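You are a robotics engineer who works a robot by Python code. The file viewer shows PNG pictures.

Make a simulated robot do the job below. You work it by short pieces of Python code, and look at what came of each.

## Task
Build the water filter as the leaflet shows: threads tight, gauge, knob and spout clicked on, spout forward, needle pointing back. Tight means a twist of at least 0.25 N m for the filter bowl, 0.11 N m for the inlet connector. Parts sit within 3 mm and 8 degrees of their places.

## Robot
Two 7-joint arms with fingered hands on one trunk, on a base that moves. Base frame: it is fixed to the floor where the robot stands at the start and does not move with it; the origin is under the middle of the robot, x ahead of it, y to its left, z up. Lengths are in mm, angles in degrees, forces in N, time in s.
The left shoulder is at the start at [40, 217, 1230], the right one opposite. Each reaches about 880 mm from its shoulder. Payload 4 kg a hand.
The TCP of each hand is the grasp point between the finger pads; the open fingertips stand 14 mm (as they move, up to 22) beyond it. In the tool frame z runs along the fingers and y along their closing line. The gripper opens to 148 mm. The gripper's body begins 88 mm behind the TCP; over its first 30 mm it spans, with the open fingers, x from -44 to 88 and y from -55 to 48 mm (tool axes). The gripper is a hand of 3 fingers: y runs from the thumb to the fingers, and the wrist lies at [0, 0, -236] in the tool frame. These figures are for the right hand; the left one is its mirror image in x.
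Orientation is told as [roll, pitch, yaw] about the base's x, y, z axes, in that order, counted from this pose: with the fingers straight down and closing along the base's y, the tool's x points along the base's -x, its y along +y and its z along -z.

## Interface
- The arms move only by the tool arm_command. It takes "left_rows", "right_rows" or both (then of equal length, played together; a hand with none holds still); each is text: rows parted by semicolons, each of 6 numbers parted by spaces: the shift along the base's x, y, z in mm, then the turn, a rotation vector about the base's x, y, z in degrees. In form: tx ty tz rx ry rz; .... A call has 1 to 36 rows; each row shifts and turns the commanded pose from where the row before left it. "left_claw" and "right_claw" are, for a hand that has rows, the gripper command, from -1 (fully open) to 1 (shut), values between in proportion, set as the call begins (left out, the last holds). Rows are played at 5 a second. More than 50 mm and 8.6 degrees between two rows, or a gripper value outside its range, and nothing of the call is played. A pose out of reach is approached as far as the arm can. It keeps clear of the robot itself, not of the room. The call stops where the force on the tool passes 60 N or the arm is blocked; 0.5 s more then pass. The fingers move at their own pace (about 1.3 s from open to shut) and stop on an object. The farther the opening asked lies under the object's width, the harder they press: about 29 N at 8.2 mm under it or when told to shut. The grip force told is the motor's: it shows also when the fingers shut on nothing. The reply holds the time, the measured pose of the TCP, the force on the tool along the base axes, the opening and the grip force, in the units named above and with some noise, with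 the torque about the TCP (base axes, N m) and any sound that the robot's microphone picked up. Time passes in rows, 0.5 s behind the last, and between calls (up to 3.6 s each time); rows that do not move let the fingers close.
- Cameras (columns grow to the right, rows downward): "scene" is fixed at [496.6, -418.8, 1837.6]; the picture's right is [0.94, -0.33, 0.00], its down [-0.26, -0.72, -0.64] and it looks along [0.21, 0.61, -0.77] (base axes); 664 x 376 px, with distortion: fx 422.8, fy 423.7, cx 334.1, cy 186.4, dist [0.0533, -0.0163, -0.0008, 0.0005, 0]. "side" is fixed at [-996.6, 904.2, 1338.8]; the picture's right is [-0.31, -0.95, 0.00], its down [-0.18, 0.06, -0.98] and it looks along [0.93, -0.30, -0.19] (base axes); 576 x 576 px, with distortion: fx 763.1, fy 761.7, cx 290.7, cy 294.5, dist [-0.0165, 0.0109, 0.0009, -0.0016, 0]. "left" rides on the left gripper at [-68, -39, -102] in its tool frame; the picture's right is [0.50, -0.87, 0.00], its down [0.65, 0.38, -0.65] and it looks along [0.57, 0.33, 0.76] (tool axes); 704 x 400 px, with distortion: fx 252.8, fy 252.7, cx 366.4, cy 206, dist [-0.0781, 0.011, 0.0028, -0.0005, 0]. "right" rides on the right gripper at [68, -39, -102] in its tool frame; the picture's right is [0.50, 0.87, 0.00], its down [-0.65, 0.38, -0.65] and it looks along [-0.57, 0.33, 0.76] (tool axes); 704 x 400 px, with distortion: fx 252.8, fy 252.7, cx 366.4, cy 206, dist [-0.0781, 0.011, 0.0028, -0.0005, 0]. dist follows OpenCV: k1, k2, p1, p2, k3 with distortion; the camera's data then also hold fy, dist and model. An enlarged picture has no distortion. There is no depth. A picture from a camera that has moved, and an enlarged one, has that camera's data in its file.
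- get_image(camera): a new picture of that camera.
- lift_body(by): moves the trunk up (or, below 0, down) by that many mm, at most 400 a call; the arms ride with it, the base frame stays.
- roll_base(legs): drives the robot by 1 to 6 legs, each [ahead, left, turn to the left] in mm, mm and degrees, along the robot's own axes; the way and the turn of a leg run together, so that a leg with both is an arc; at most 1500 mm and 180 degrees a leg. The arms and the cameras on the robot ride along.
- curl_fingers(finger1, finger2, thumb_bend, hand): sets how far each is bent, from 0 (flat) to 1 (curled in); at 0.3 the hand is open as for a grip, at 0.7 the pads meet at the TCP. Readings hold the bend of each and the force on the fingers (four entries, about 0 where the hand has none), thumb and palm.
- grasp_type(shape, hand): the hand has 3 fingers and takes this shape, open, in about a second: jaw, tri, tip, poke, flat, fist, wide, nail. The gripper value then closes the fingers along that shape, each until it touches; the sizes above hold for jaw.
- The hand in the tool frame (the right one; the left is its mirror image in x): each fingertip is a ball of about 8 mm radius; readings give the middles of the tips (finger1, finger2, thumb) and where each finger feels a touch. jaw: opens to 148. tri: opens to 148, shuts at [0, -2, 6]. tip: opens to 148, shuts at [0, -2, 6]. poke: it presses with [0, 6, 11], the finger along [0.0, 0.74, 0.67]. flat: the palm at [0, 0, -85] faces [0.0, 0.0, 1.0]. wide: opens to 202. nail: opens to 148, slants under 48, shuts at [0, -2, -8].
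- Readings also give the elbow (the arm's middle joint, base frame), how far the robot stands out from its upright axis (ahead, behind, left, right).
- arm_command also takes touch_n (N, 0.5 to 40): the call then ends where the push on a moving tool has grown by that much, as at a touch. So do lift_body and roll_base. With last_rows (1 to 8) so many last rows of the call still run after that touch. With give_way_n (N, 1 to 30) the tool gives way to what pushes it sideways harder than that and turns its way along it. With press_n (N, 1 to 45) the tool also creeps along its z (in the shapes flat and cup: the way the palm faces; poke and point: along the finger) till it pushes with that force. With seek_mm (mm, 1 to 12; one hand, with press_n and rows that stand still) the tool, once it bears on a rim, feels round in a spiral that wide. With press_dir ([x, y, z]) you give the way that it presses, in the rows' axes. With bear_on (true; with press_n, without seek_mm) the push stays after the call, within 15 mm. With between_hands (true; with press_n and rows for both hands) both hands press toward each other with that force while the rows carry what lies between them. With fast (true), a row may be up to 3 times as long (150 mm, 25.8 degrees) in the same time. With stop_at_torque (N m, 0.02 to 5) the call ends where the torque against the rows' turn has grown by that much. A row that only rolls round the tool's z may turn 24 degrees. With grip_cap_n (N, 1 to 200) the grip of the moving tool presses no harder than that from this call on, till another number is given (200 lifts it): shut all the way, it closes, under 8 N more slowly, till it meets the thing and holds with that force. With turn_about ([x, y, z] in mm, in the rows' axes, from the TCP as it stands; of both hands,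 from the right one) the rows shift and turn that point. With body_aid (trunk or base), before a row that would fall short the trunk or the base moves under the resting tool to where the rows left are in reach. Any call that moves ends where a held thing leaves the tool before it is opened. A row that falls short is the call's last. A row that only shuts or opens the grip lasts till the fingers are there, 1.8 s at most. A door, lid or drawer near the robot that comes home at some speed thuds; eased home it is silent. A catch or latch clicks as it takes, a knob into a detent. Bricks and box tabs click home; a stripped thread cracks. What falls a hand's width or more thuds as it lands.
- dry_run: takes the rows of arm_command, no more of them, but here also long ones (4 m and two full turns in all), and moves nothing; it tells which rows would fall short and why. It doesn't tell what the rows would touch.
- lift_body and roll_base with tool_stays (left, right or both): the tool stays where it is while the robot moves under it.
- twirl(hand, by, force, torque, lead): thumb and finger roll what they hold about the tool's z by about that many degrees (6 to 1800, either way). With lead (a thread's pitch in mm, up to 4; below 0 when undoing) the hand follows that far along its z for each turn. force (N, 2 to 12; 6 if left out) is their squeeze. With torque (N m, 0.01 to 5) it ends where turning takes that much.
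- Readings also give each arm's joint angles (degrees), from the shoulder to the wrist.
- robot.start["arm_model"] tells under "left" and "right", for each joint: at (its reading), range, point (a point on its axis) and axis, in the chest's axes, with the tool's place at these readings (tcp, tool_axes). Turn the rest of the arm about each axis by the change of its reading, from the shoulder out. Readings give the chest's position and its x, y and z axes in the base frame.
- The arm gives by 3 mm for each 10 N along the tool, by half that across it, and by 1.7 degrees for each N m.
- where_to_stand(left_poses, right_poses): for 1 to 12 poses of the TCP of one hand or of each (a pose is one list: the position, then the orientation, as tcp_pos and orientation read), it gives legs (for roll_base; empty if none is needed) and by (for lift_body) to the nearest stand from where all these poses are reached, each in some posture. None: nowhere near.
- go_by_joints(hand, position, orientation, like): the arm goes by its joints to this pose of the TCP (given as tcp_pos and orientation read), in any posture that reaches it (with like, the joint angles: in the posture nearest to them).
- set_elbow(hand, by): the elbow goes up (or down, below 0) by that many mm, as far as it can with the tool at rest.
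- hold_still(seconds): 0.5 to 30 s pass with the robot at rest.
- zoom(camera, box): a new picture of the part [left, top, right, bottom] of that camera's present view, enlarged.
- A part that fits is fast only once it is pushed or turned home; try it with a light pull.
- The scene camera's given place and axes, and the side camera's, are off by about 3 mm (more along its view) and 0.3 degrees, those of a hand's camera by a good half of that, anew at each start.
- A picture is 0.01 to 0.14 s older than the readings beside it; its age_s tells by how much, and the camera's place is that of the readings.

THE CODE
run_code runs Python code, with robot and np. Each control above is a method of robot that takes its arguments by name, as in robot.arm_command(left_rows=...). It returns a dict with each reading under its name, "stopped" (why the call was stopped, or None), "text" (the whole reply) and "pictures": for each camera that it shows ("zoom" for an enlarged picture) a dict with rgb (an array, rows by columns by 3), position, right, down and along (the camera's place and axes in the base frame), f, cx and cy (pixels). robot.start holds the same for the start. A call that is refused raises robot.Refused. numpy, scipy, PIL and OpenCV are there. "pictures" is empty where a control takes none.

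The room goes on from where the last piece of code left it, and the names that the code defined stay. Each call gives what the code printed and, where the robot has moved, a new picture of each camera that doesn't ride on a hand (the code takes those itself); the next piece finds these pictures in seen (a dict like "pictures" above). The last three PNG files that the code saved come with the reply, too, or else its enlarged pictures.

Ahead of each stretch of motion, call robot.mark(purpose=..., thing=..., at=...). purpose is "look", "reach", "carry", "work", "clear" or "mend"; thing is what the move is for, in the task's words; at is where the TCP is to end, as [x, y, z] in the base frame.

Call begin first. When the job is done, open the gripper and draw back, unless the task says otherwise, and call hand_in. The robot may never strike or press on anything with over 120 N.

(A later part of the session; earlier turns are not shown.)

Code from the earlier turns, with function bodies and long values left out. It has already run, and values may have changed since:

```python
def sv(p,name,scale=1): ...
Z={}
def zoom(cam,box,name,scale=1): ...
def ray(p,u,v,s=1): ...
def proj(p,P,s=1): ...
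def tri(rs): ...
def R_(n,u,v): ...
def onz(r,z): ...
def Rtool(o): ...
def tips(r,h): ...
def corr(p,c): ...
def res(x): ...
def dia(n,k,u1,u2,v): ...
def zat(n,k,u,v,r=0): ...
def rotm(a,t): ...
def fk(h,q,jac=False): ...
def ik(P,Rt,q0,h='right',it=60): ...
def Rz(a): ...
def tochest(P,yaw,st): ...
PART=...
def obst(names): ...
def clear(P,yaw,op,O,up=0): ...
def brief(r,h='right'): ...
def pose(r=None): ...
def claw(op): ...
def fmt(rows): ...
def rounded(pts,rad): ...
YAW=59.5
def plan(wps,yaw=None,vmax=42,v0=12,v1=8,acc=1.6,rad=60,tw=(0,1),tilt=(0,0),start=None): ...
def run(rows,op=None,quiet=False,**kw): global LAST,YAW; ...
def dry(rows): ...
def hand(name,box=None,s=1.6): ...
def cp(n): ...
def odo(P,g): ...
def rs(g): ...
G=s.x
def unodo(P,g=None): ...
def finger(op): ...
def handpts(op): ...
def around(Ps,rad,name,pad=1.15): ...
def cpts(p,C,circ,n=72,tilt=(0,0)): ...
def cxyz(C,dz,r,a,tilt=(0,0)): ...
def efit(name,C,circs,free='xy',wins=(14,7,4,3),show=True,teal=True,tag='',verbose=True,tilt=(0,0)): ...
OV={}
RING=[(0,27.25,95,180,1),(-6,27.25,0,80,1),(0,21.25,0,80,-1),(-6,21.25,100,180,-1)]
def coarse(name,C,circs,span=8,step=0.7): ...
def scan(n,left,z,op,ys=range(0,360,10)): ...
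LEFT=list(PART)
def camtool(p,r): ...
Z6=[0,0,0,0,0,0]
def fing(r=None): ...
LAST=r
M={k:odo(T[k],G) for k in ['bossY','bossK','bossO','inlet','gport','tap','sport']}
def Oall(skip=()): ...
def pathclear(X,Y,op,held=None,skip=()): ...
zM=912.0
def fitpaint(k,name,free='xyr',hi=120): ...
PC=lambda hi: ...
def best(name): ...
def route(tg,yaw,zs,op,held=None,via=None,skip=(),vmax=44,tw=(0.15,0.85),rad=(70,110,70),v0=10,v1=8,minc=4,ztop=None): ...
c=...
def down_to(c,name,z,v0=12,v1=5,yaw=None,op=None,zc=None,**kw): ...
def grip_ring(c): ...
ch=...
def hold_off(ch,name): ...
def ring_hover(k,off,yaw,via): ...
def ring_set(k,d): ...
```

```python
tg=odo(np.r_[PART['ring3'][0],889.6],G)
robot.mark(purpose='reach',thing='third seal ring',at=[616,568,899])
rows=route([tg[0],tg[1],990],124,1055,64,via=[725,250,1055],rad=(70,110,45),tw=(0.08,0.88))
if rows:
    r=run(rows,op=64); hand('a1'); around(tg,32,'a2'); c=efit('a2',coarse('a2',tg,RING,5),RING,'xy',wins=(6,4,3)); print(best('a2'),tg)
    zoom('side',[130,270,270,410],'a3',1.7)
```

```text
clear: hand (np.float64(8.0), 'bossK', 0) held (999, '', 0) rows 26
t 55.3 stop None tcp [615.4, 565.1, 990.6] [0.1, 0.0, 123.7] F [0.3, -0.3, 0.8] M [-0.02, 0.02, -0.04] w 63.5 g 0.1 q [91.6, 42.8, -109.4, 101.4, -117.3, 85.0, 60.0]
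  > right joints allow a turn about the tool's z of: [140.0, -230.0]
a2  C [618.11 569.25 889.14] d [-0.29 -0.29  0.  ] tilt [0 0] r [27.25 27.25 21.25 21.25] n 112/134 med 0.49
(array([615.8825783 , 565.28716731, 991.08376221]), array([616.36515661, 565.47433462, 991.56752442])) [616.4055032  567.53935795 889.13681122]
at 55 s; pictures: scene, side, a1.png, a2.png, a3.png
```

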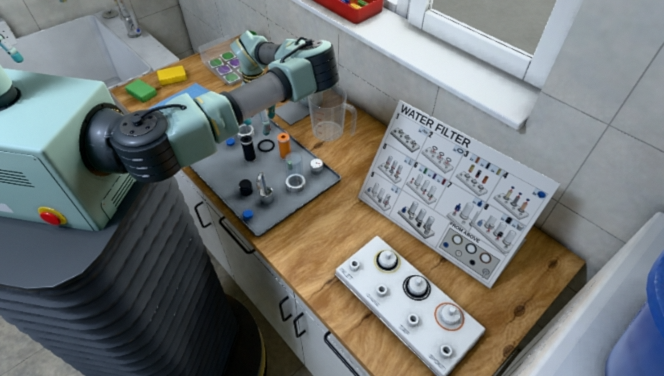

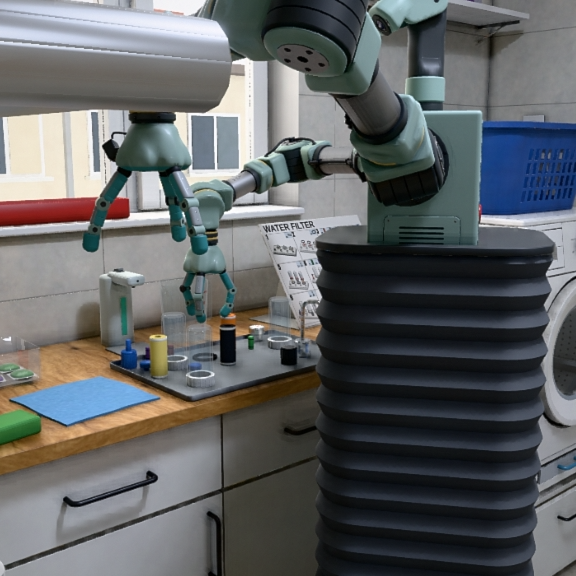

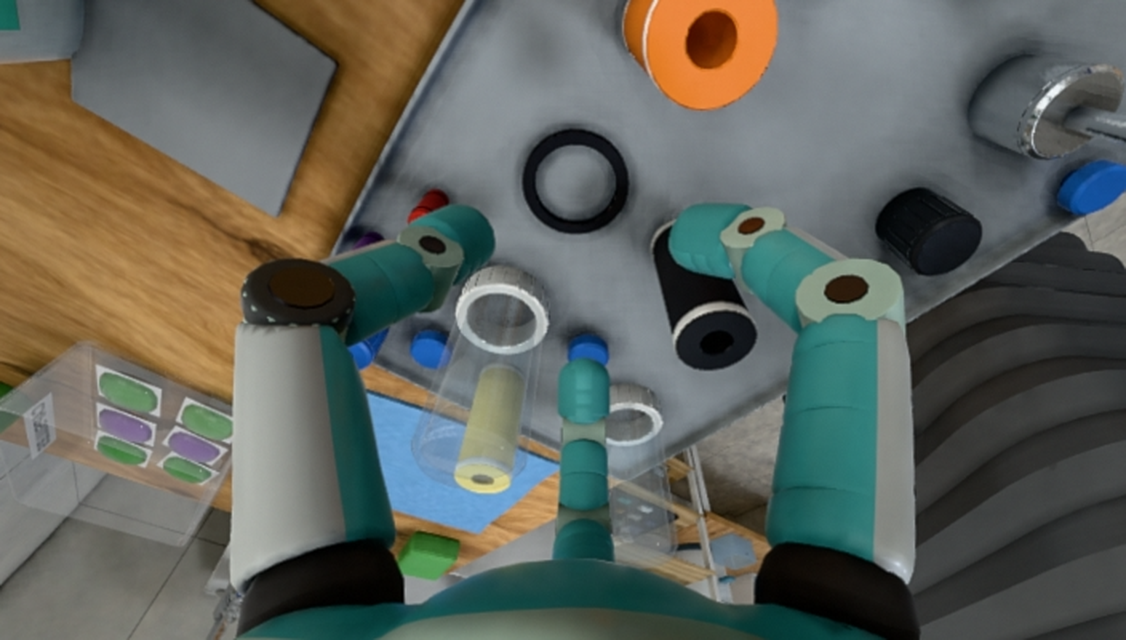

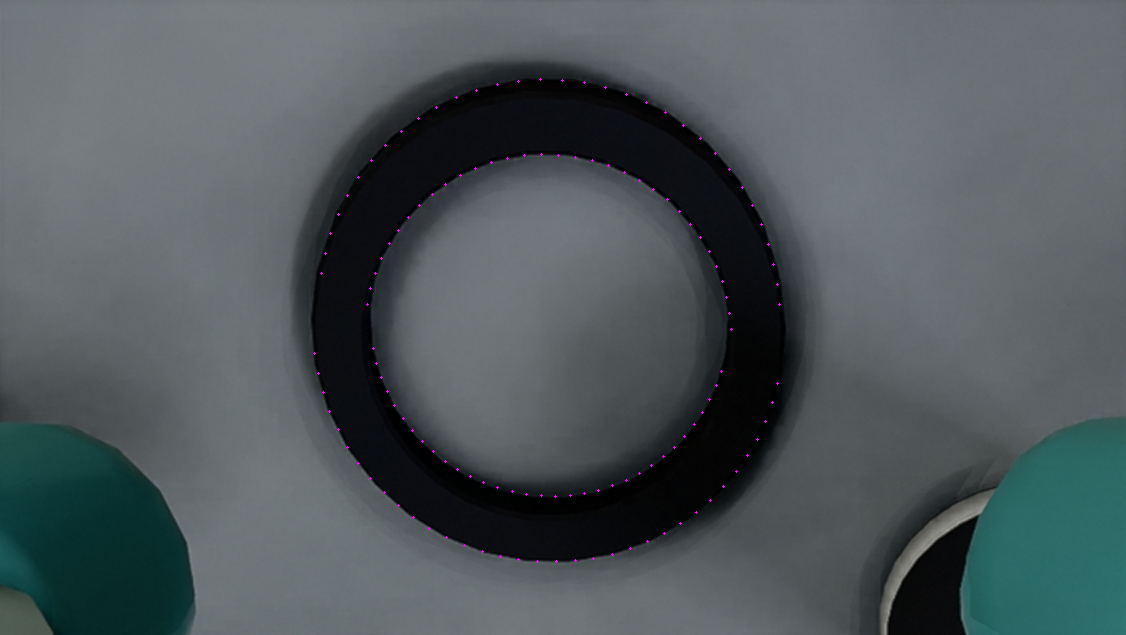

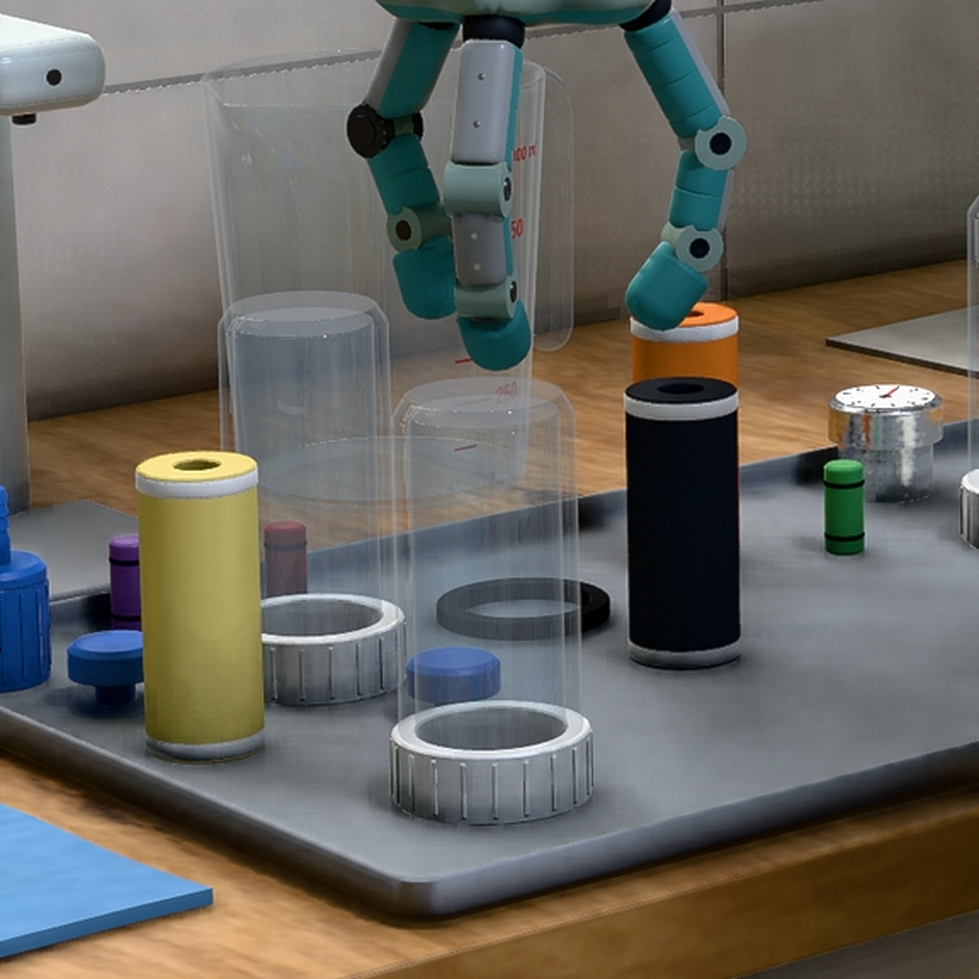

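```python
c[:2]=[617.6,568.7]
if grip_ring(c):
    robot.mark(purpose='carry',thing='third seal ring',at=[872,-131,942])
    r=run([[0,0,3,0,0,0],[0,0,6,0,0,0],[0,0,8,0,0,0],[0,0,8,0,0,0]]); fing()
    P,R=pose(); around(P-[0,0,11],34,'a2'); ch=efit('a2',P-[0,0,14],RING,'xyzab',wins=(14,10,6,4,3),tag='held'); print(ch-best('a2')[1])
```

```text
t 57.1 stop None tcp [618.0, 570.0, 904.2] [-0.2, -0.2, 123.9] F [0.0, 0.2, 0.2] M [-0.01, -0.01, -0.01] w 63.5 g 0.1 q [81.3, 39.7, -110.7, 93.8, -120.9, 75.5, 62.3]
  > right joints allow a turn about the tool's z of: [140.0, -240.0]
a2  C [618.62 568.59 889.14] d [-0.28 -0.01  0.  ] tilt [0 0] r [27.25 27.25 21.25 21.25] n 85/134 med 0.62
off [  0.3   0.1 -14.8]
t 58.6 stop stopped in row 5 (right hand): the force on the tool changed by as much as was asked; the commanded pose now lies on the row's line, as far along as the tool got tcp [618.7, 569.4, 900.3] [-0.1, -0.1, 123.9] F [-0.8, 0.1, 1.2] M [-0.01, 0.02, -0.05] w 64.4 g 0.1 q [80.7, 39.4, -110.7, 93.1, -120.9, 75.2, 62.1]
  > right_touch: [[34.8, 20.3, 15.3], -, -]
  > right joints allow a turn about the tool's z of: [140.0, -240.0]
  > stopped in row 5 (right hand): the force on the tool changed by as much as was asked; the commanded pose now lies on the row's line, as far along as the tool got
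   tips [[34.1, 19.8, 6.3], [-34.1, 19.2, 4.5], [0.2, -39.6, 6.1]] ff [0.9, 0.1, 0.1, 0.1, 0.0, 0.0]
t 60.6 stop None tcp [619.0, 568.9, 899.8] [-0.3, -0.3, 123.8] F [1.2, 0.6, 2.9] M [0.0, -0.04, -0.01] w 47.2 g 5.6 q [80.7, 39.5, -110.7, 93.3, -121.1, 75.1, 62.3]
  > right_mean force: [1.46, 0.13, 2.93]
  > right_touch: [[23.5, 12.9, 8.7], [-23.1, 13.9, 10.0], [0.3, -24.9, 9.7]]
  > right joints allow a turn about the tool's z of: [140.0, -240.0]
   tips [[28.4, 16.9, 6.5], [-27.8, 16.2, 4.8], [-0.7, -31.3, 5.9]] ff [3.7, 3.2, 0.0, 0.0, 4.3, 0.1]
t 61.9 stop None tcp [618.4, 569.5, 922.7] [-0.3, -0.2, 123.8] F [0.2, 0.6, 0.1] M [-0.03, 0.01, -0.05] w 42.6 g 5.9 q [83.3, 40.4, -110.4, 95.7, -120.4, 77.5, 62.0]
  > right_touch: [[25.1, 10.2, 14.0], [-20.3, 16.3, 12.9], [-4.2, -26.8, 14.0]]
  > right joints allow a turn about the tool's z of: [140.0, -240.0]
   tips [[23.5, 13.5, 5.5], [-23.5, 13.9, 5.0], [0.1, -26.1, 4.6]] ff [3.5, 3.0, 0.1, 0.0, 2.7, 0.0]
a2 held C [618.07 569.56 908.77] d [-0.33  0.06  0.07] tilt [0.1 1.5] r [27.25 27.25 21.25 21.25] n 78/134 med 0.42
[  0.07104957   0.2155846  -14.46603894]
at 62 s; pictures: scene, side, a2.png
```

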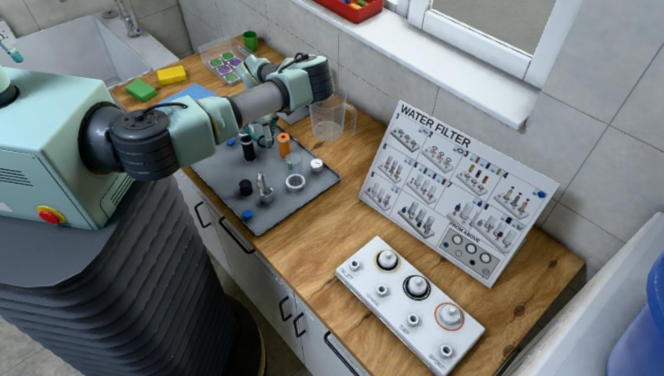

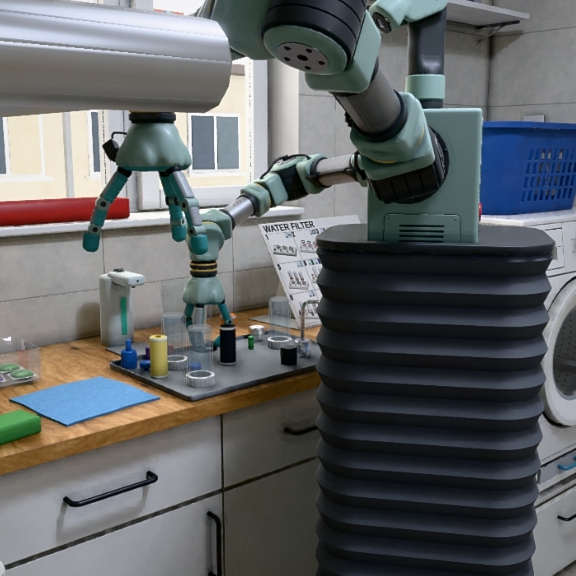

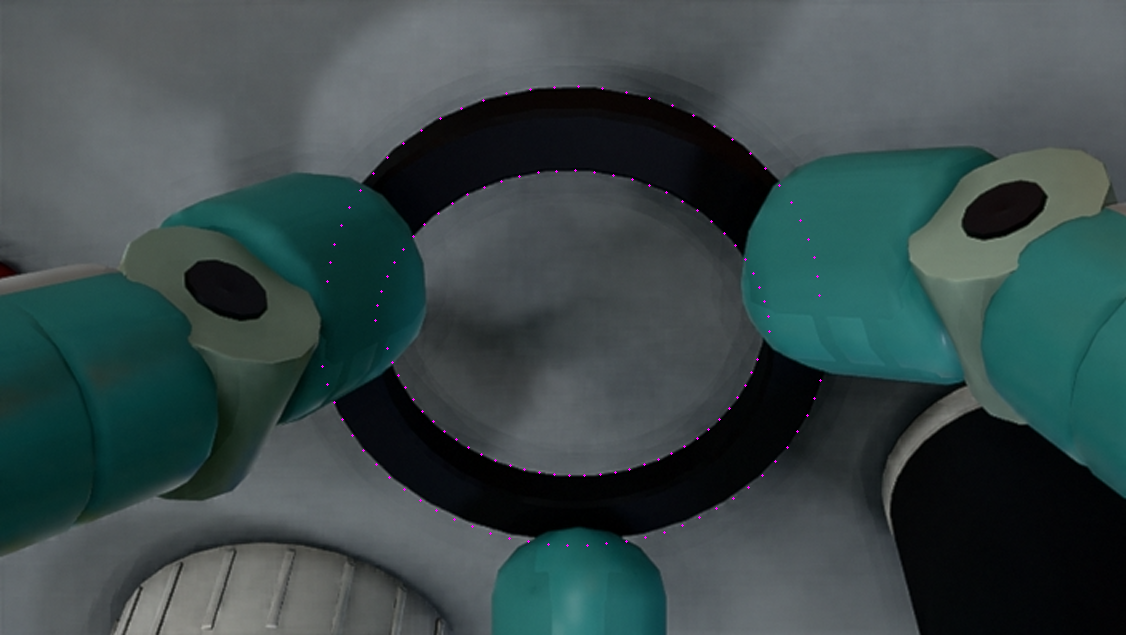

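```python
LEFT.remove('ring3'); M['bossK'][:2]=[835.6,-44.3]; M['bossO'][:2]=[872.2,-131.5]
def ring_hover(k,off,yaw,via):
    o=Rz(yaw)@off; tg=np.r_[M[k][:2]-o[:2],955]
    rows=route(tg,yaw,1055,42,(27.3,21),via=via,skip=(k,k+'pin'),vmax=42,rad=(60,110,55),ztop=1030,v1=5)
    if rows is None: return None
    r=run(rows); fing(); P,R=pose(); C=np.r_[M[k][:2],zM]
    around([C,P-[0,0,14]],35,'a2'); hi=80
    ch=efit('a2',best('a2')[1]+o,RING,'xyzab',wins=(8,6,4,3),tag='held')
    cy=efit('a2',coarse('a2',C,PC(hi),4),PC(hi),'xyz',wins=(8,6,4,3),tag=k); print('target-held',(cy-ch).round(2)); return cy-ch
d=ring_hover('bossO',hold_off(ch,'a2'),50,[735,220,1055])
```

```text
clear: hand (np.float64(12.2), 'bowl2', 0) held (np.float64(27.3), 'blk', 0) rows 28
t 68.7 stop None tcp [871.6, -131.3, 955.4] [0.1, 0.0, 50.1] F [-0.6, 0.2, 0.0] M [0.0, -0.02, 0.0] w 42.6 g 5.8 q [115.1, 117.2, -118.2, 52.5, -123.9, 94.2, 9.8]
  > right_touch: [[23.5, 10.3, 13.2], [-20.3, 16.0, 12.8], [-3.1, -27.7, 14.0]]
  > right joints allow a turn about the tool's z of: [180.0, -180.0]
   tips [[23.8, 12.4, 4.7], [-24.1, 14.1, 3.6], [0.1, -26.1, 4.6]] ff [3.1, 2.8, 0.0, 0.0, 2.9, 0.0]
a2 held C [ 872.84 -133.3   941.8 ] d [ 0.5  -0.36 -0.5 ] tilt [1.8 0.6] r [27.25 27.25 21.25 21.25] n 78/134 med 0.45
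a2 bossO C [ 873.2  -131.58  912.24] d [ 0.1  -0.28  0.24] tilt [0 0] r [33.4  29.45] n 56/66 med 0.24
target-held [  0.36   1.72 -29.56]
at 69 s; pictures: scene, side, a2.png
```

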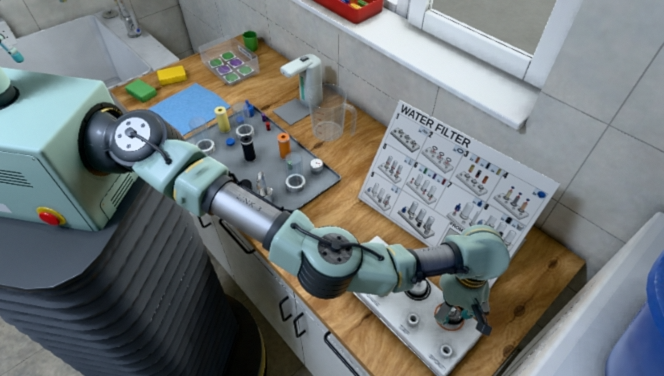

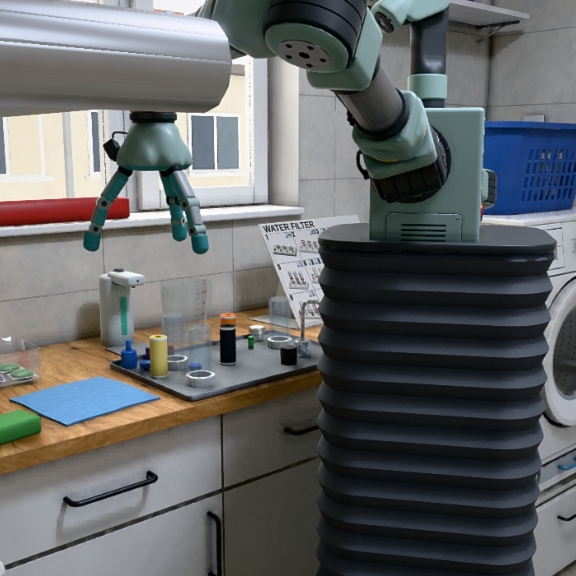

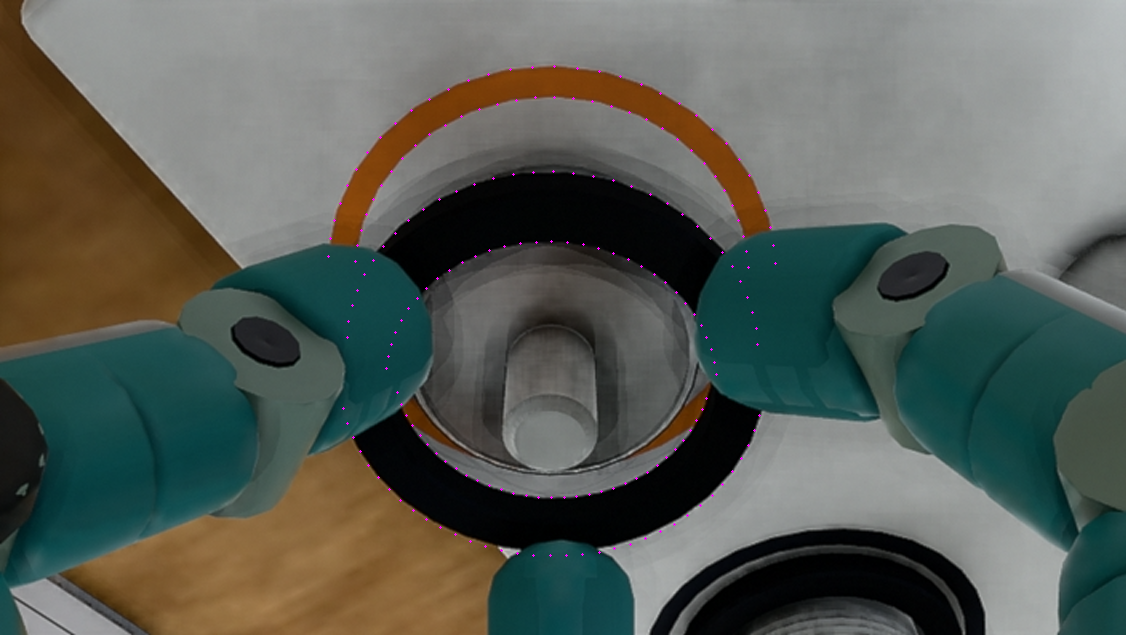

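```python
def ring_set(k,d):
    r=run([[d[0],d[1],-1.5,0,0,0],[0,0,-1.5,0,0,0]]+[[0,0,-2.8,0,0,0]]*4,touch_n=2.5); fing()
    if r['right_tcp_pos'][2]>945.5:
        around([np.r_[M[k][:2],zM],pose()[0]-[0,0,14]],35,'a2'); return False
    robot.mark(purpose='clear',thing='seal ring',at=[float(M[k][0]),float(M[k][1]),945])
    r=run([[0,0,-1,0,0,0],Z6,[0,0,4,0,0,0]],op=64); C=np.r_[M[k][:2],zM]
    around([C,C+[0,0,18]],35,'a2'); cy=efit('a2',coarse('a2',C,PC(100),3),PC(100),'xyz',wins=(6,4,3)); ch=efit('a2',cy+[0,0,5.5],RING[1:2]+[(0,27.25,95,125,1),(0,21.25,0,60,-1)],'xyz',wins=(8,6,4,3),tag='ring'); print('ring over paint',(ch-cy).round(1)); return True
ring_set('bossO',[0.5,1.5])
for n in ['yel','blk','org']: scan(n,LEFT,955,52,range(30,200,8))
```

```text
t 70.5 stop None tcp [872.3, -129.6, 942.8] [0.1, 0.0, 50.0] F [0.3, 0.0, 0.0] M [-0.02, 0.0, 0.02] w 42.6 g 6.0 q [117.7, 117.1, -121.4, 51.5, -123.3, 92.5, 10.4]
  > right_touch: [[23.5, 10.6, 12.8], [-20.8, 15.6, 11.9], [-2.0, -27.0, 13.1]]
  > right joints allow a turn about the tool's z of: [170.0, -180.0]
   tips [[23.8, 12.4, 4.7], [-24.1, 14.1, 3.6], [0.1, -26.1, 4.6]] ff [3.2, 2.9, 0.1, 0.0, 3.0, 0.1]
t 71.4 stop None tcp [871.8, -129.5, 944.4] [0.1, 0.0, 50.0] F [-0.7, -0.7, -0.3] M [0.01, -0.02, -0.03] w 63.3 g 0.1 q [117.1, 117.1, -120.8, 51.8, -123.2, 92.7, 10.3]
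  > right joints allow a turn about the tool's z of: [170.0, -180.0]
a2  C [ 872.26 -130.51  912.01] d [ 0.26 -0.21  0.01] tilt [0 0] r [33.4  29.45] n 73/82 med 0.26
a2 ring C [ 872.63 -130.38  917.42] d [ 0.37  0.13 -0.09] tilt [0 0] r [27.25 27.25 21.25] n 64/72 med 0.23
ring over paint [0.4 0.1 5.4]
yel     30:-6bow2 38:-13bow2 46:-18bow2 54:-21bow2 62:-19bow2 70:-13bow2 78:-6bow2 86:1bow2 94:9bow2 102:16bow2 110:24bow2 118:24bow2 126:17bow2 134:9bow2 142:1bow2 150:-6bow2 158:-13bow2 166:-18bow2 174:-21bow2 182:-19bow2 190:-13bow2 198:-6bow2
blk     30:29bow2 38:24bow2 46:20bow2 54:19bow2 62:19bow2 70:22bow2 78:27bow2 86:32bow2 94:36orgg 102:40orgg 110:46orgg 118:52orgg 126:50bow2 134:42bow2 142:35bow2 150:29bow2 158:24bow2 166:20bow2 174:19bow2 182:19bow2 190:22bow2 198:27bow2
org     30:32gren 38:34gren 46:37gren 54:41gren 62:42gren 70:39gren 78:36gren 86:33gren 94:31gren 102:29gren 110:28gren 118:27gren 126:28gren 134:28gren 142:30gren 150:26jugg 158:20jugg 166:17jugg 174:16jugg 182:17jugg 190:21jugg 198:28jugg
at 71 s; pictures: scene, side, a2.png
```

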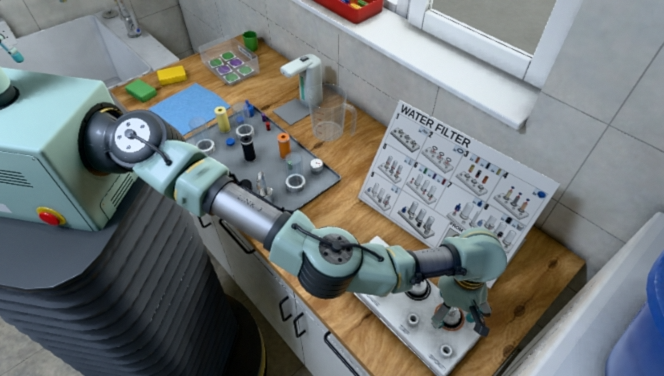

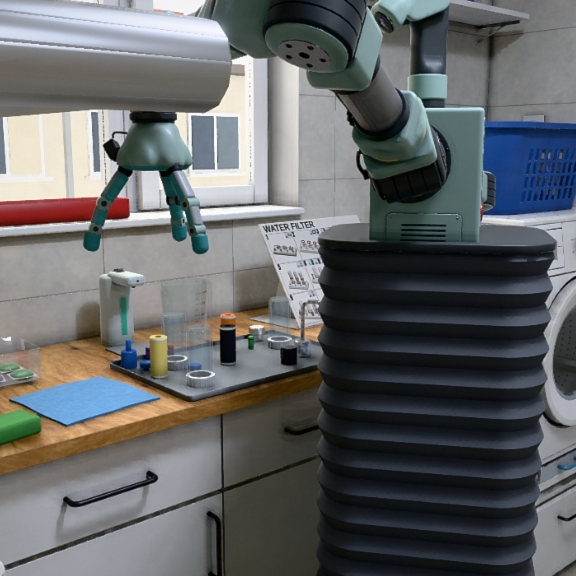

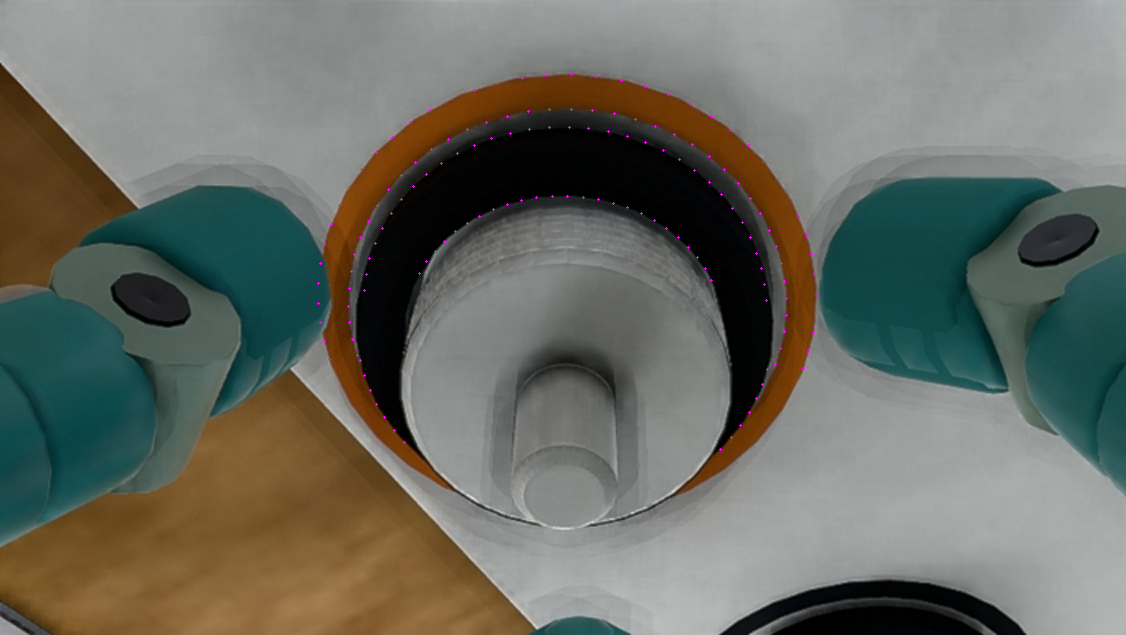

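```python
M['bossO'][:2]=[872.4,-130.8]
CT=[(0,7,0,180,0),(0,17.0,100,180,0)]
def find_cart(n,yaw,zs=1050,via=(700,250,1050),zh=1000,tw=(0.08,0.88)):
    tg=odo(np.r_[PART[n][0],968],G)+[1,0.5,0]
    robot.mark(purpose='reach',thing={'yel':'yellow','blk':'black','org':'orange'}[n]+' cartridge',at=[float(tg[0]),float(tg[1]),940])
    rows=route([tg[0],tg[1],zh],yaw,zs,54,via=list(via),rad=(70,110,45),tw=tw)
    if rows is None: return None
    r=run(rows,op=54); hand('a1'); around(tg,24,'a2'); c=efit('a2',coarse('a2',tg,CT,5),CT,'xyr',wins=(6,4,3)); print(best('a2'),tg); return c
c=find_cart('yel',113,via=(690,270,1055),zs=1055)
```

```text
clear: hand (np.float64(7.0), 'bossO', 0) held (999, '', 0) rows 28
t 78.2 stop None tcp [508.3, 684.9, 1001.4] [0.0, -0.2, 113.2] F [0.8, -0.1, -0.1] M [0.0, -0.01, -0.03] w 52.9 g 0.1 q [90.7, 19.2, -107.2, 83.9, -112.9, 86.5, 75.5]
  > right joints allow a turn about the tool's z of: [120.0, -250.0]
a2  C [509.25 688.66 967.54] d [0.07 0.31 0.  ] tilt [0 0] r [ 6.71 17.18] n 100/105 med 0.21
(array([ 508.51658582,  685.51436156, 1001.61881711]), array([ 508.73317163,  686.12872312, 1001.83763421])) [509.27903274 686.35058077 967.53681122]
at 78 s; pictures: scene, side, a1.png, a2.png
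```

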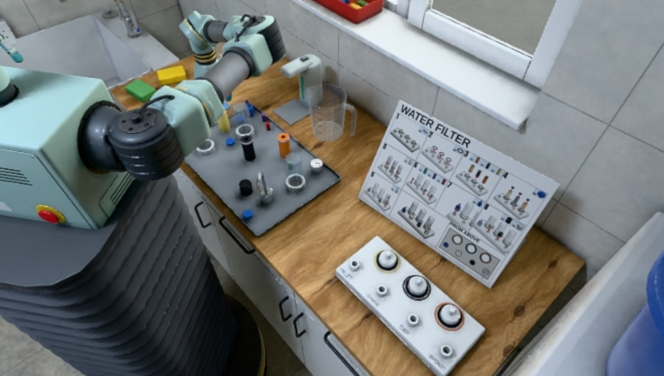

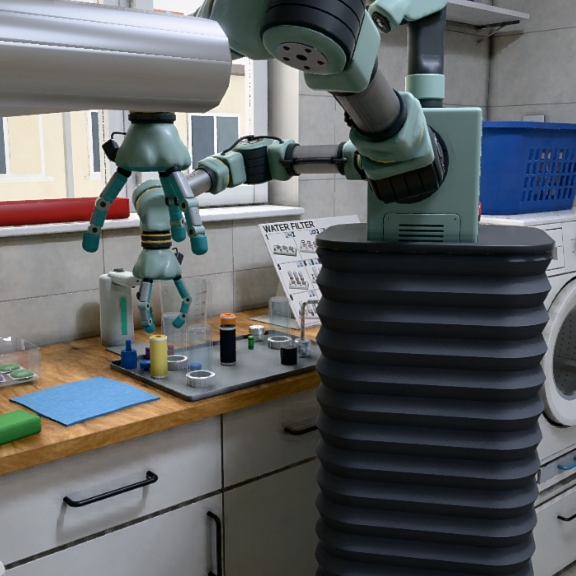

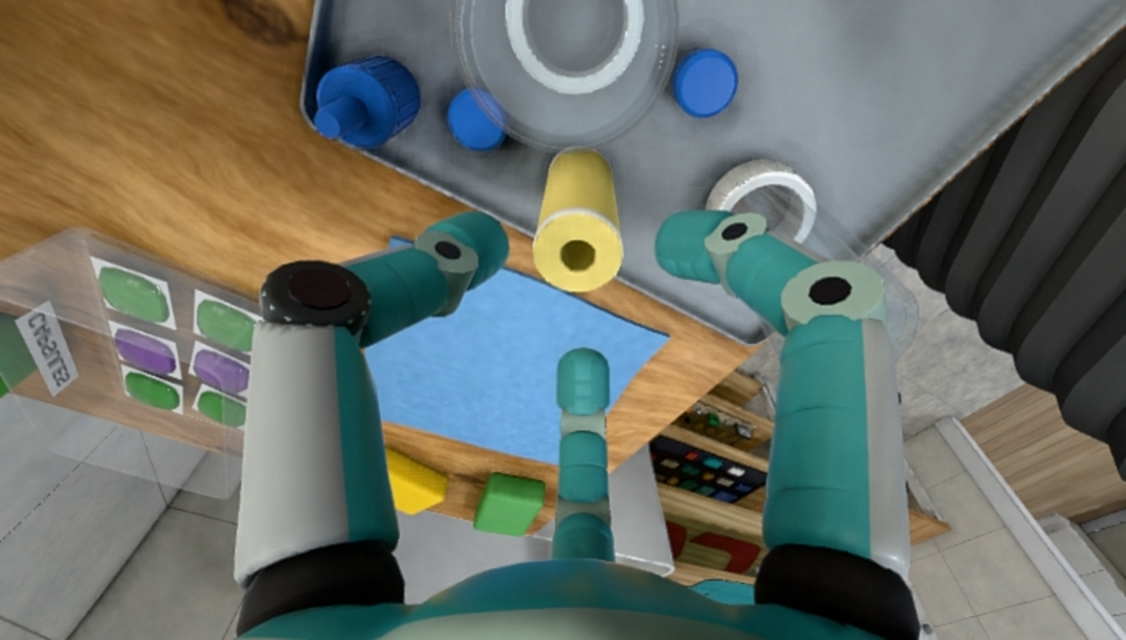

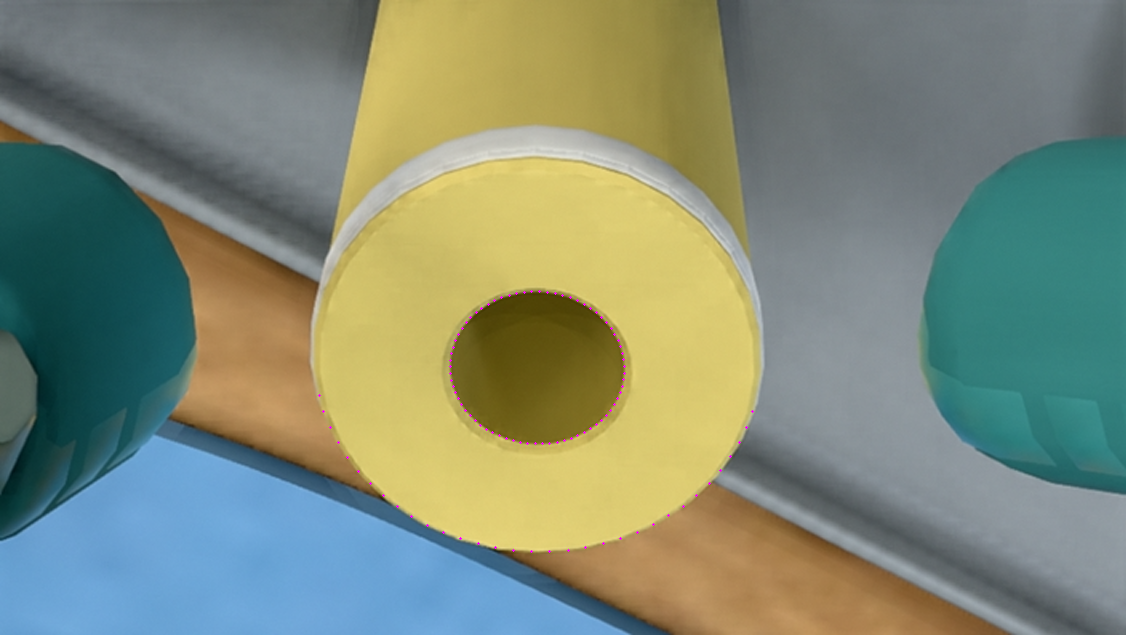

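```python
CT=[(0,6.72,0,180,0),(0,17.15,100,180,0)]
def cartpics(c,name='a2'):
    around([c,c-[0,0,84]],20,name)
def grip_cart(c):
    r=down_to(c,'a2',941)
    cartpics(c); c=efit('a2',coarse('a2',c,CT,4),CT,'xyz',wins=(6,4,3)); d=c-best('a2')[1]; print('off',d.round(1))
    if np.linalg.norm(d[:2])>2.5: return None
    r=run([[d[0]*.7,d[1]*.7,0,0,0,0],Z6,Z6],op=0,grip_cap_n=18); fing(); print(r.get('right_touch'))
    return c
c=grip_cart(c)
cartpics(c,'a4'); c2=efit('a4',c,CT,'xyz',wins=(14,8,4,3)); CB=[(0,17.4,0,70,0)]; cb=efit('a4',c2-[0,0,84],CB,'xy',wins=(14,8,4,3)); print(c2-best('a4')[1],cb-best('a4')[1])
```

```text
t 80.0 stop None tcp [510.8, 689.3, 937.3] [0.1, -0.2, 113.2] F [0.7, 0.3, -1.2] M [-0.01, -0.03, -0.01] w 52.9 g 0.1 q [84.1, 17.3, -108.3, 78.5, -115.2, 81.7, 75.3]
  > right joints allow a turn about the tool's z of: [120.0, -250.0]
a2  C [509.96 688.22 968.09] d [ 0.51 -0.64  0.55] tilt [0 0] r [ 6.72 17.15] n 95/105 med 0.31
off [-0.6 -0.5 27.6]
t 81.8 stop None tcp [510.9, 688.9, 936.8] [0.1, -0.2, 113.2] F [0.1, -1.2, 0.2] M [0.01, -0.03, -0.02] w 29.2 g 18.2 q [84.0, 17.4, -108.3, 78.6, -115.3, 81.6, 75.4]
  > right_mean force: [0.24, -0.38, -0.14]
  > right_touch: [[16.8, 8.9, 5.7], [-14.4, 8.0, 4.3], [1.2, -15.2, 5.7]]
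  > right joints allow a turn about the tool's z of: [120.0, -250.0]
   tips [[18.9, 11.8, 5.8], [-17.9, 10.0, 5.7], [-0.1, -20.2, 5.2]] ff [16.0, 16.2, 0.0, 0.1, 16.1, 0.0]
[[16.8, 8.9, 5.7], [-14.4, 8.0, 4.3], [1.2, -15.2, 5.7]]
a4  C [511.24 686.28 969.6 ] d [ 1.28 -1.94  1.51] tilt [0 0] r [ 6.72 17.15] n 84/105 med 0.26
a4  C [509.   689.02 885.6 ] d [-2.24  2.74  0.  ] tilt [0 0] r [17.4] n 14/29 med 1.12
[ 0.67431511 -2.07653237 29.59683323] [ -1.5698733    0.65967904 -54.40316677]
at 82 s; pictures: scene, side, a2.png, a4.png
```

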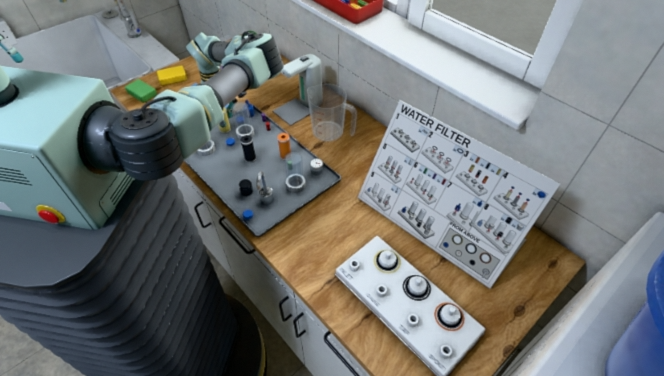

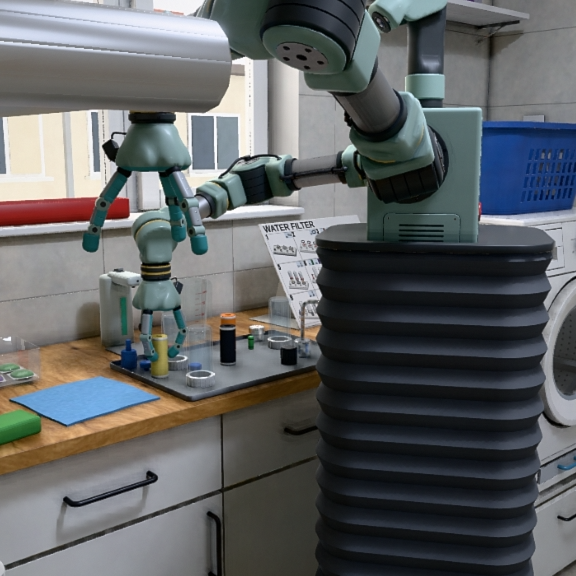

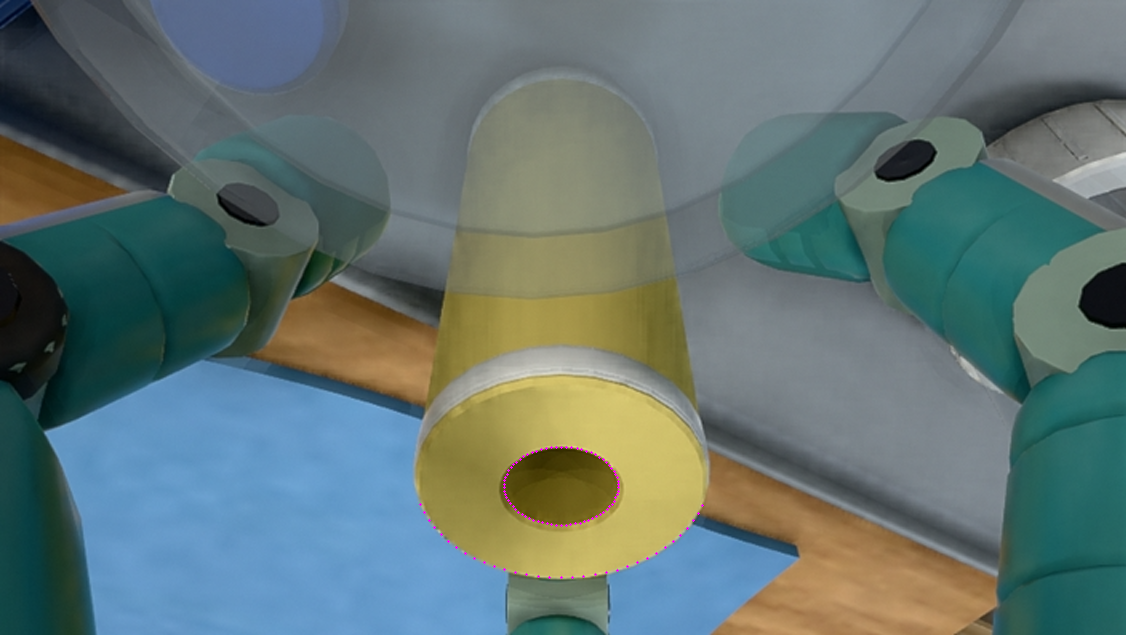

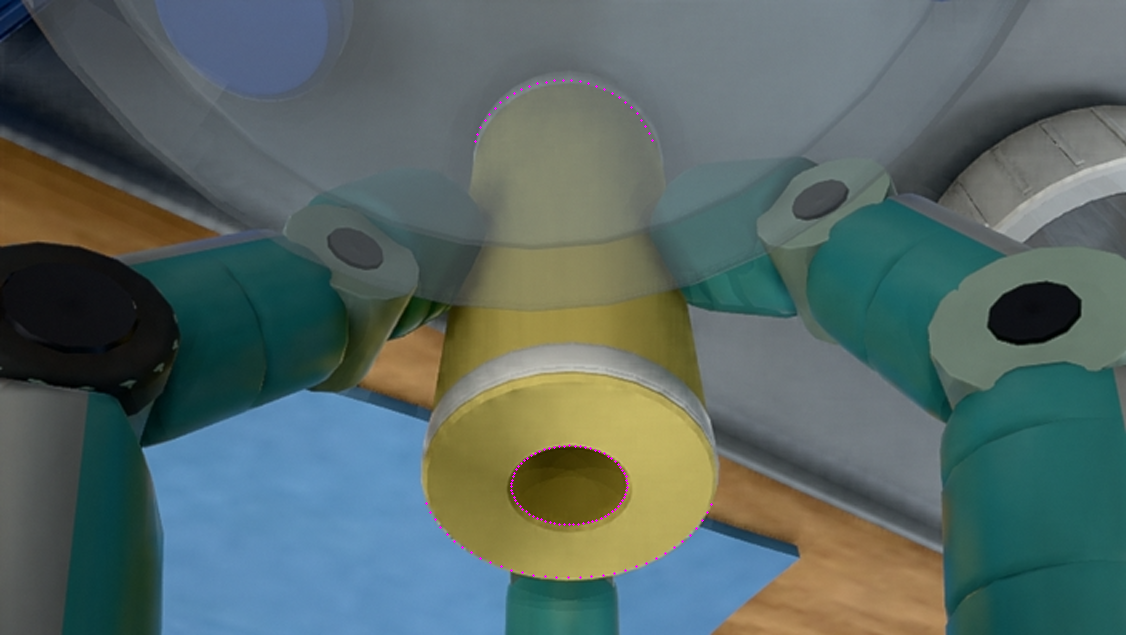

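```python
OV.clear()
ca=efit('a2',c,CT,'xyz',wins=(4,3),show=False)
cb=efit('a2',ca-[0,0,79],[(0,17.1,0,70,0)],'z',wins=(5,3),show=False); cb2=efit('a2',ca-[0,0,84],[(0,17.5,0,70,0)],'z',wins=(2.5,2),show=False); print(cb-ca,cb2-ca)
ct=efit('a2',ca-[0,0,6],[(0,17.5,0,60,-1)],'z',wins=(5,3),show=False); print(ct-ca)
CART=CT+[((cb-ca)[2],17.1,0,70,0)]
c3=efit('a4',c2,CART,'xyzab',wins=(5,4,3),show=False)
LEFT.remove('yel')
def cart_bottom(ctop,tl): return cxyz(ctop,-84,0,np.zeros(1),tl)[0]
off=hold_off(cart_bottom(c3,efit.tilt),'a4'); offt=hold_off(c3,'a4'); print(off,offt)
def cart_hover(k,off,offt,yaw,via,zs,thing):
    o=Rz(yaw)@off; tg=np.r_[M[k][:2]-o[:2],954-off[2]]
    robot.mark(purpose='carry',thing=thing,at=[float(tg[0]),float(tg[1]),float(930.3-off[2])])
    rows=route(tg,yaw,zs,32,(17.5,-off[2]),via=via,skip=(k,k+'pin'),vmax=44,rad=(60,110,45),ztop=1062,v1=5,v0=8)
    if rows is None: return None
    r=run(rows); fing(); return cart_measure(k,offt)
def cart_measure(k,offt):
    P,R=pose(); C=np.r_[M[k][:2],zM]; ot=Rz(YAW)@offt
    around([C-Rz(YAW+30)@[14,0,0],P+ot],21,'a2'); OV.clear()
    ch=efit('a2',best('a2')[1]+ot,CART,'xyzab',wins=(8,6,4,3),tag='held'); b=cart_bottom(ch,efit.tilt); cart_measure.tilt=efit.tilt
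    around([C,C+[0,0,30]],35,'a4')
    cy=efit('a4',coarse('a4',C,PC(100),4),PC(100),'xyz',wins=(6,4,3),tag=k); print('target-bottom',(cy-b).round(2),'pose diff',Z['a2']['position']-Z['a4']['position']); return cy-b
d=cart_hover('bossY',off,offt,40,[680,290,1092],1085,'yellow cartridge')
```

```text
a2  C [509.95 688.23 968.08] d [-0.01  0.   -0.01] tilt [0 0] r [ 6.72 17.15] n 95/105 med 0.29
a2  C [509.95 688.23 889.62] d [0.   0.   0.54] tilt [0 0] r [17.1] n 22/29 med 0.17
a2  C [509.95 688.23 886.4 ] d [0.   0.   2.32] tilt [0 0] r [17.5] n 19/29 med 0.60
[  0.           0.         -78.45962544] [  0.           0.         -81.67764192]
a2  C [509.95 688.23 963.23] d [0.   0.   1.16] tilt [0 0] r [17.5] n 25/25 med 0.25
[ 0.          0.         -4.84177607]
a4  C [511.44 686.17 969.8 ] d [ 0.19 -0.12  0.2 ] tilt [-0.1 -0.2] r [ 6.72 17.15 17.1 ] n 102/134 med 0.30
[ -2.52114959  -0.11806263 -54.20130235] [-2.35654791  0.06743431 29.79833156]
clear: hand (np.float64(25.0), 'bowl2', 0) held (np.float64(19.8), 'bowl2', 5) rows 27
t 88.4 stop None tcp [799.3, 44.5, 1010.7] [0.0, 0.4, 39.9] F [-0.3, 0.7, 0.1] M [-0.02, 0.01, 0.01] w 29.3 g 17.9 q [109.1, 122.0, -109.4, 102.1, -135.3, 108.7, 56.7]
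  > right_touch: [[15.9, 8.1, 5.2], [-14.4, 8.5, 5.2], [1.0, -17.7, 5.2]]
  > right joints allow a turn about the tool's z of: [130.0, -240.0]
   tips [[18.9, 11.8, 5.8], [-17.9, 10.0, 5.7], [-0.1, -20.2, 5.2]] ff [16.8, 15.4, 0.0, 0.0, 16.7, 0.1]
a2 held C [ 798.13   41.65 1044.16] d [ 0.19 -2.1   3.33] tilt [ 1.4 -0.2] r [ 6.72 17.15 17.1 ] n 95/134 med 0.27
a4 bossY C [799.48  44.8  911.77] d [ 0.38  0.1  -0.23] tilt [0 0] r [33.4  29.45] n 82/82 med 0.25
target-bottom [  1.04   1.02 -48.42] pose diff [0. 0. 0.]
at 88 s; pictures: scene, side, a2.png, a4.png
```

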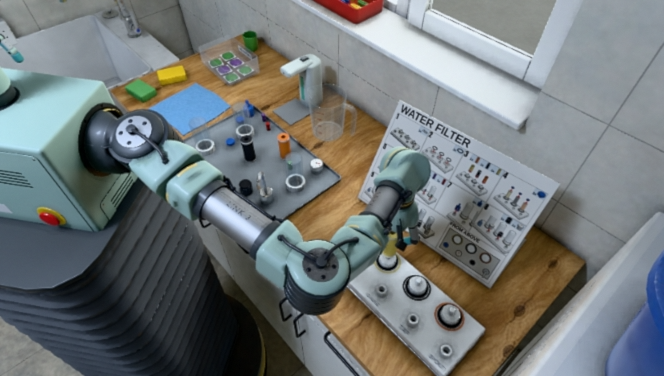

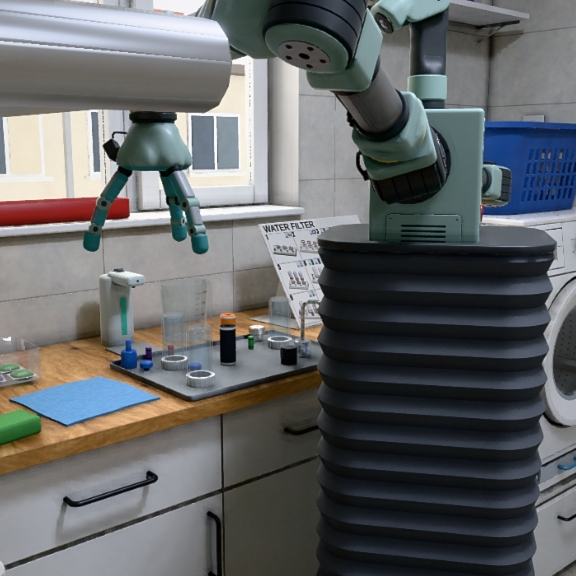

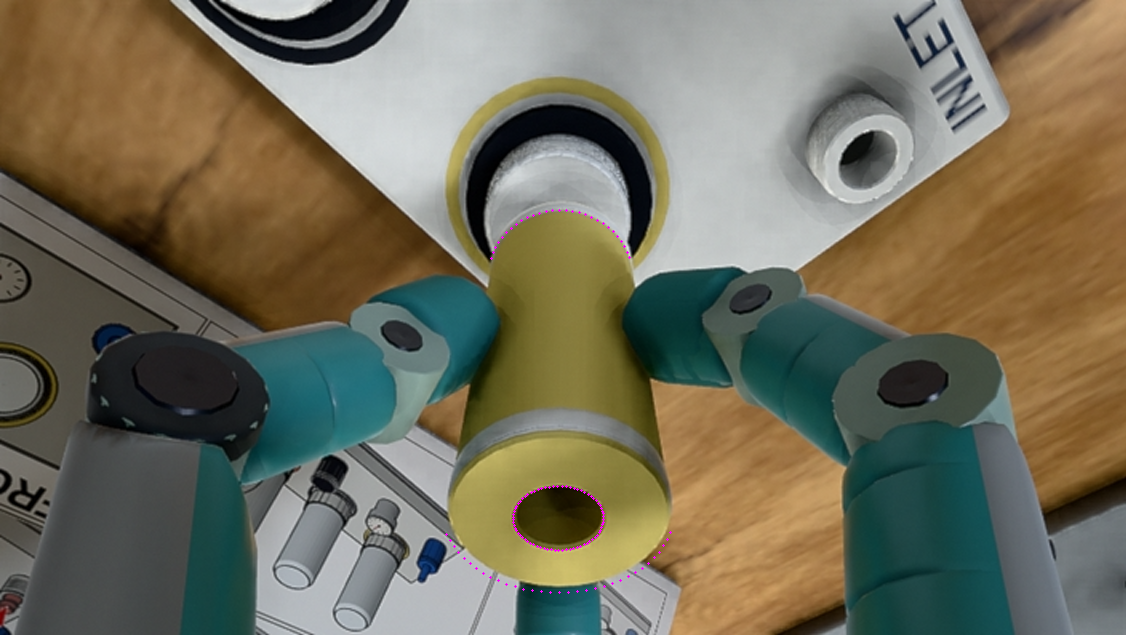

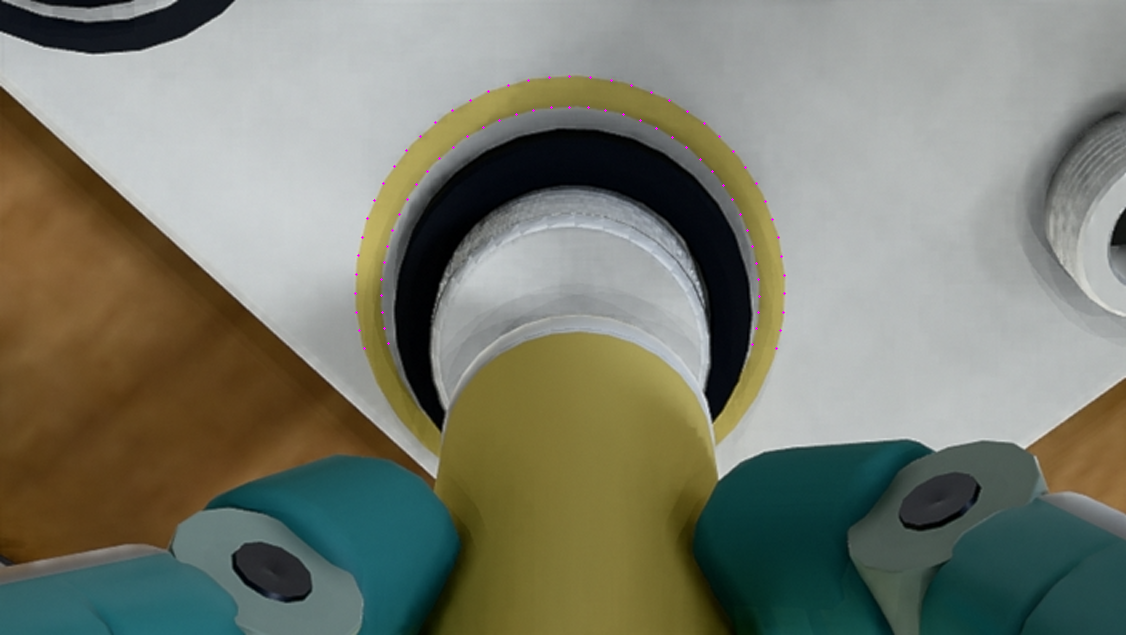

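```python
OV.clear(); P2=best('a2')[1]; print(P2,LAST['right_tcp_pos'])
around(P2+[0,0,30],20,'a5')
RIM=[(0,17.15,100,180,0),(-4.84,17.5,0,65,-1)]
ch=efit('a5',coarse('a5',P2+Rz(YAW)@offt,RIM+CT[:1],3,0.5),RIM,'xyz',wins=(8,5,3)); print(ch-P2)
ch2=efit('a5',ch,CT[:1],'xyr',wins=(5,3)); 
cb=efit('a4',ch-[0,0,78.5],[(0,17.1,0,75,0)],'xy',wins=(10,5,3)); print(cb-P2)
```

```text
[ 799.78514141   45.21096577 1011.02844835] [799.3, 44.5, 1010.7]
a5  C [ 798.93   44.61 1040.77] d [-0.   -0.14 -0.06] tilt [0 0] r [17.15 17.5 ] n 36/60 med 0.52
[-0.85524211 -0.59958029 29.74032881]
a5  C [ 798.98   44.58 1040.77] d [ 0.05 -0.03  0.  ] tilt [0 0] r [6.67] n 72/72 med 0.24
a4  C [798.66  44.97 962.27] d [-0.27  0.36  0.  ] tilt [0 0] r [17.1] n 21/31 med 0.49
[ -1.12401283  -0.23941743 -48.75967119]
at 88 s; pictures: a5.png, a4.png
```

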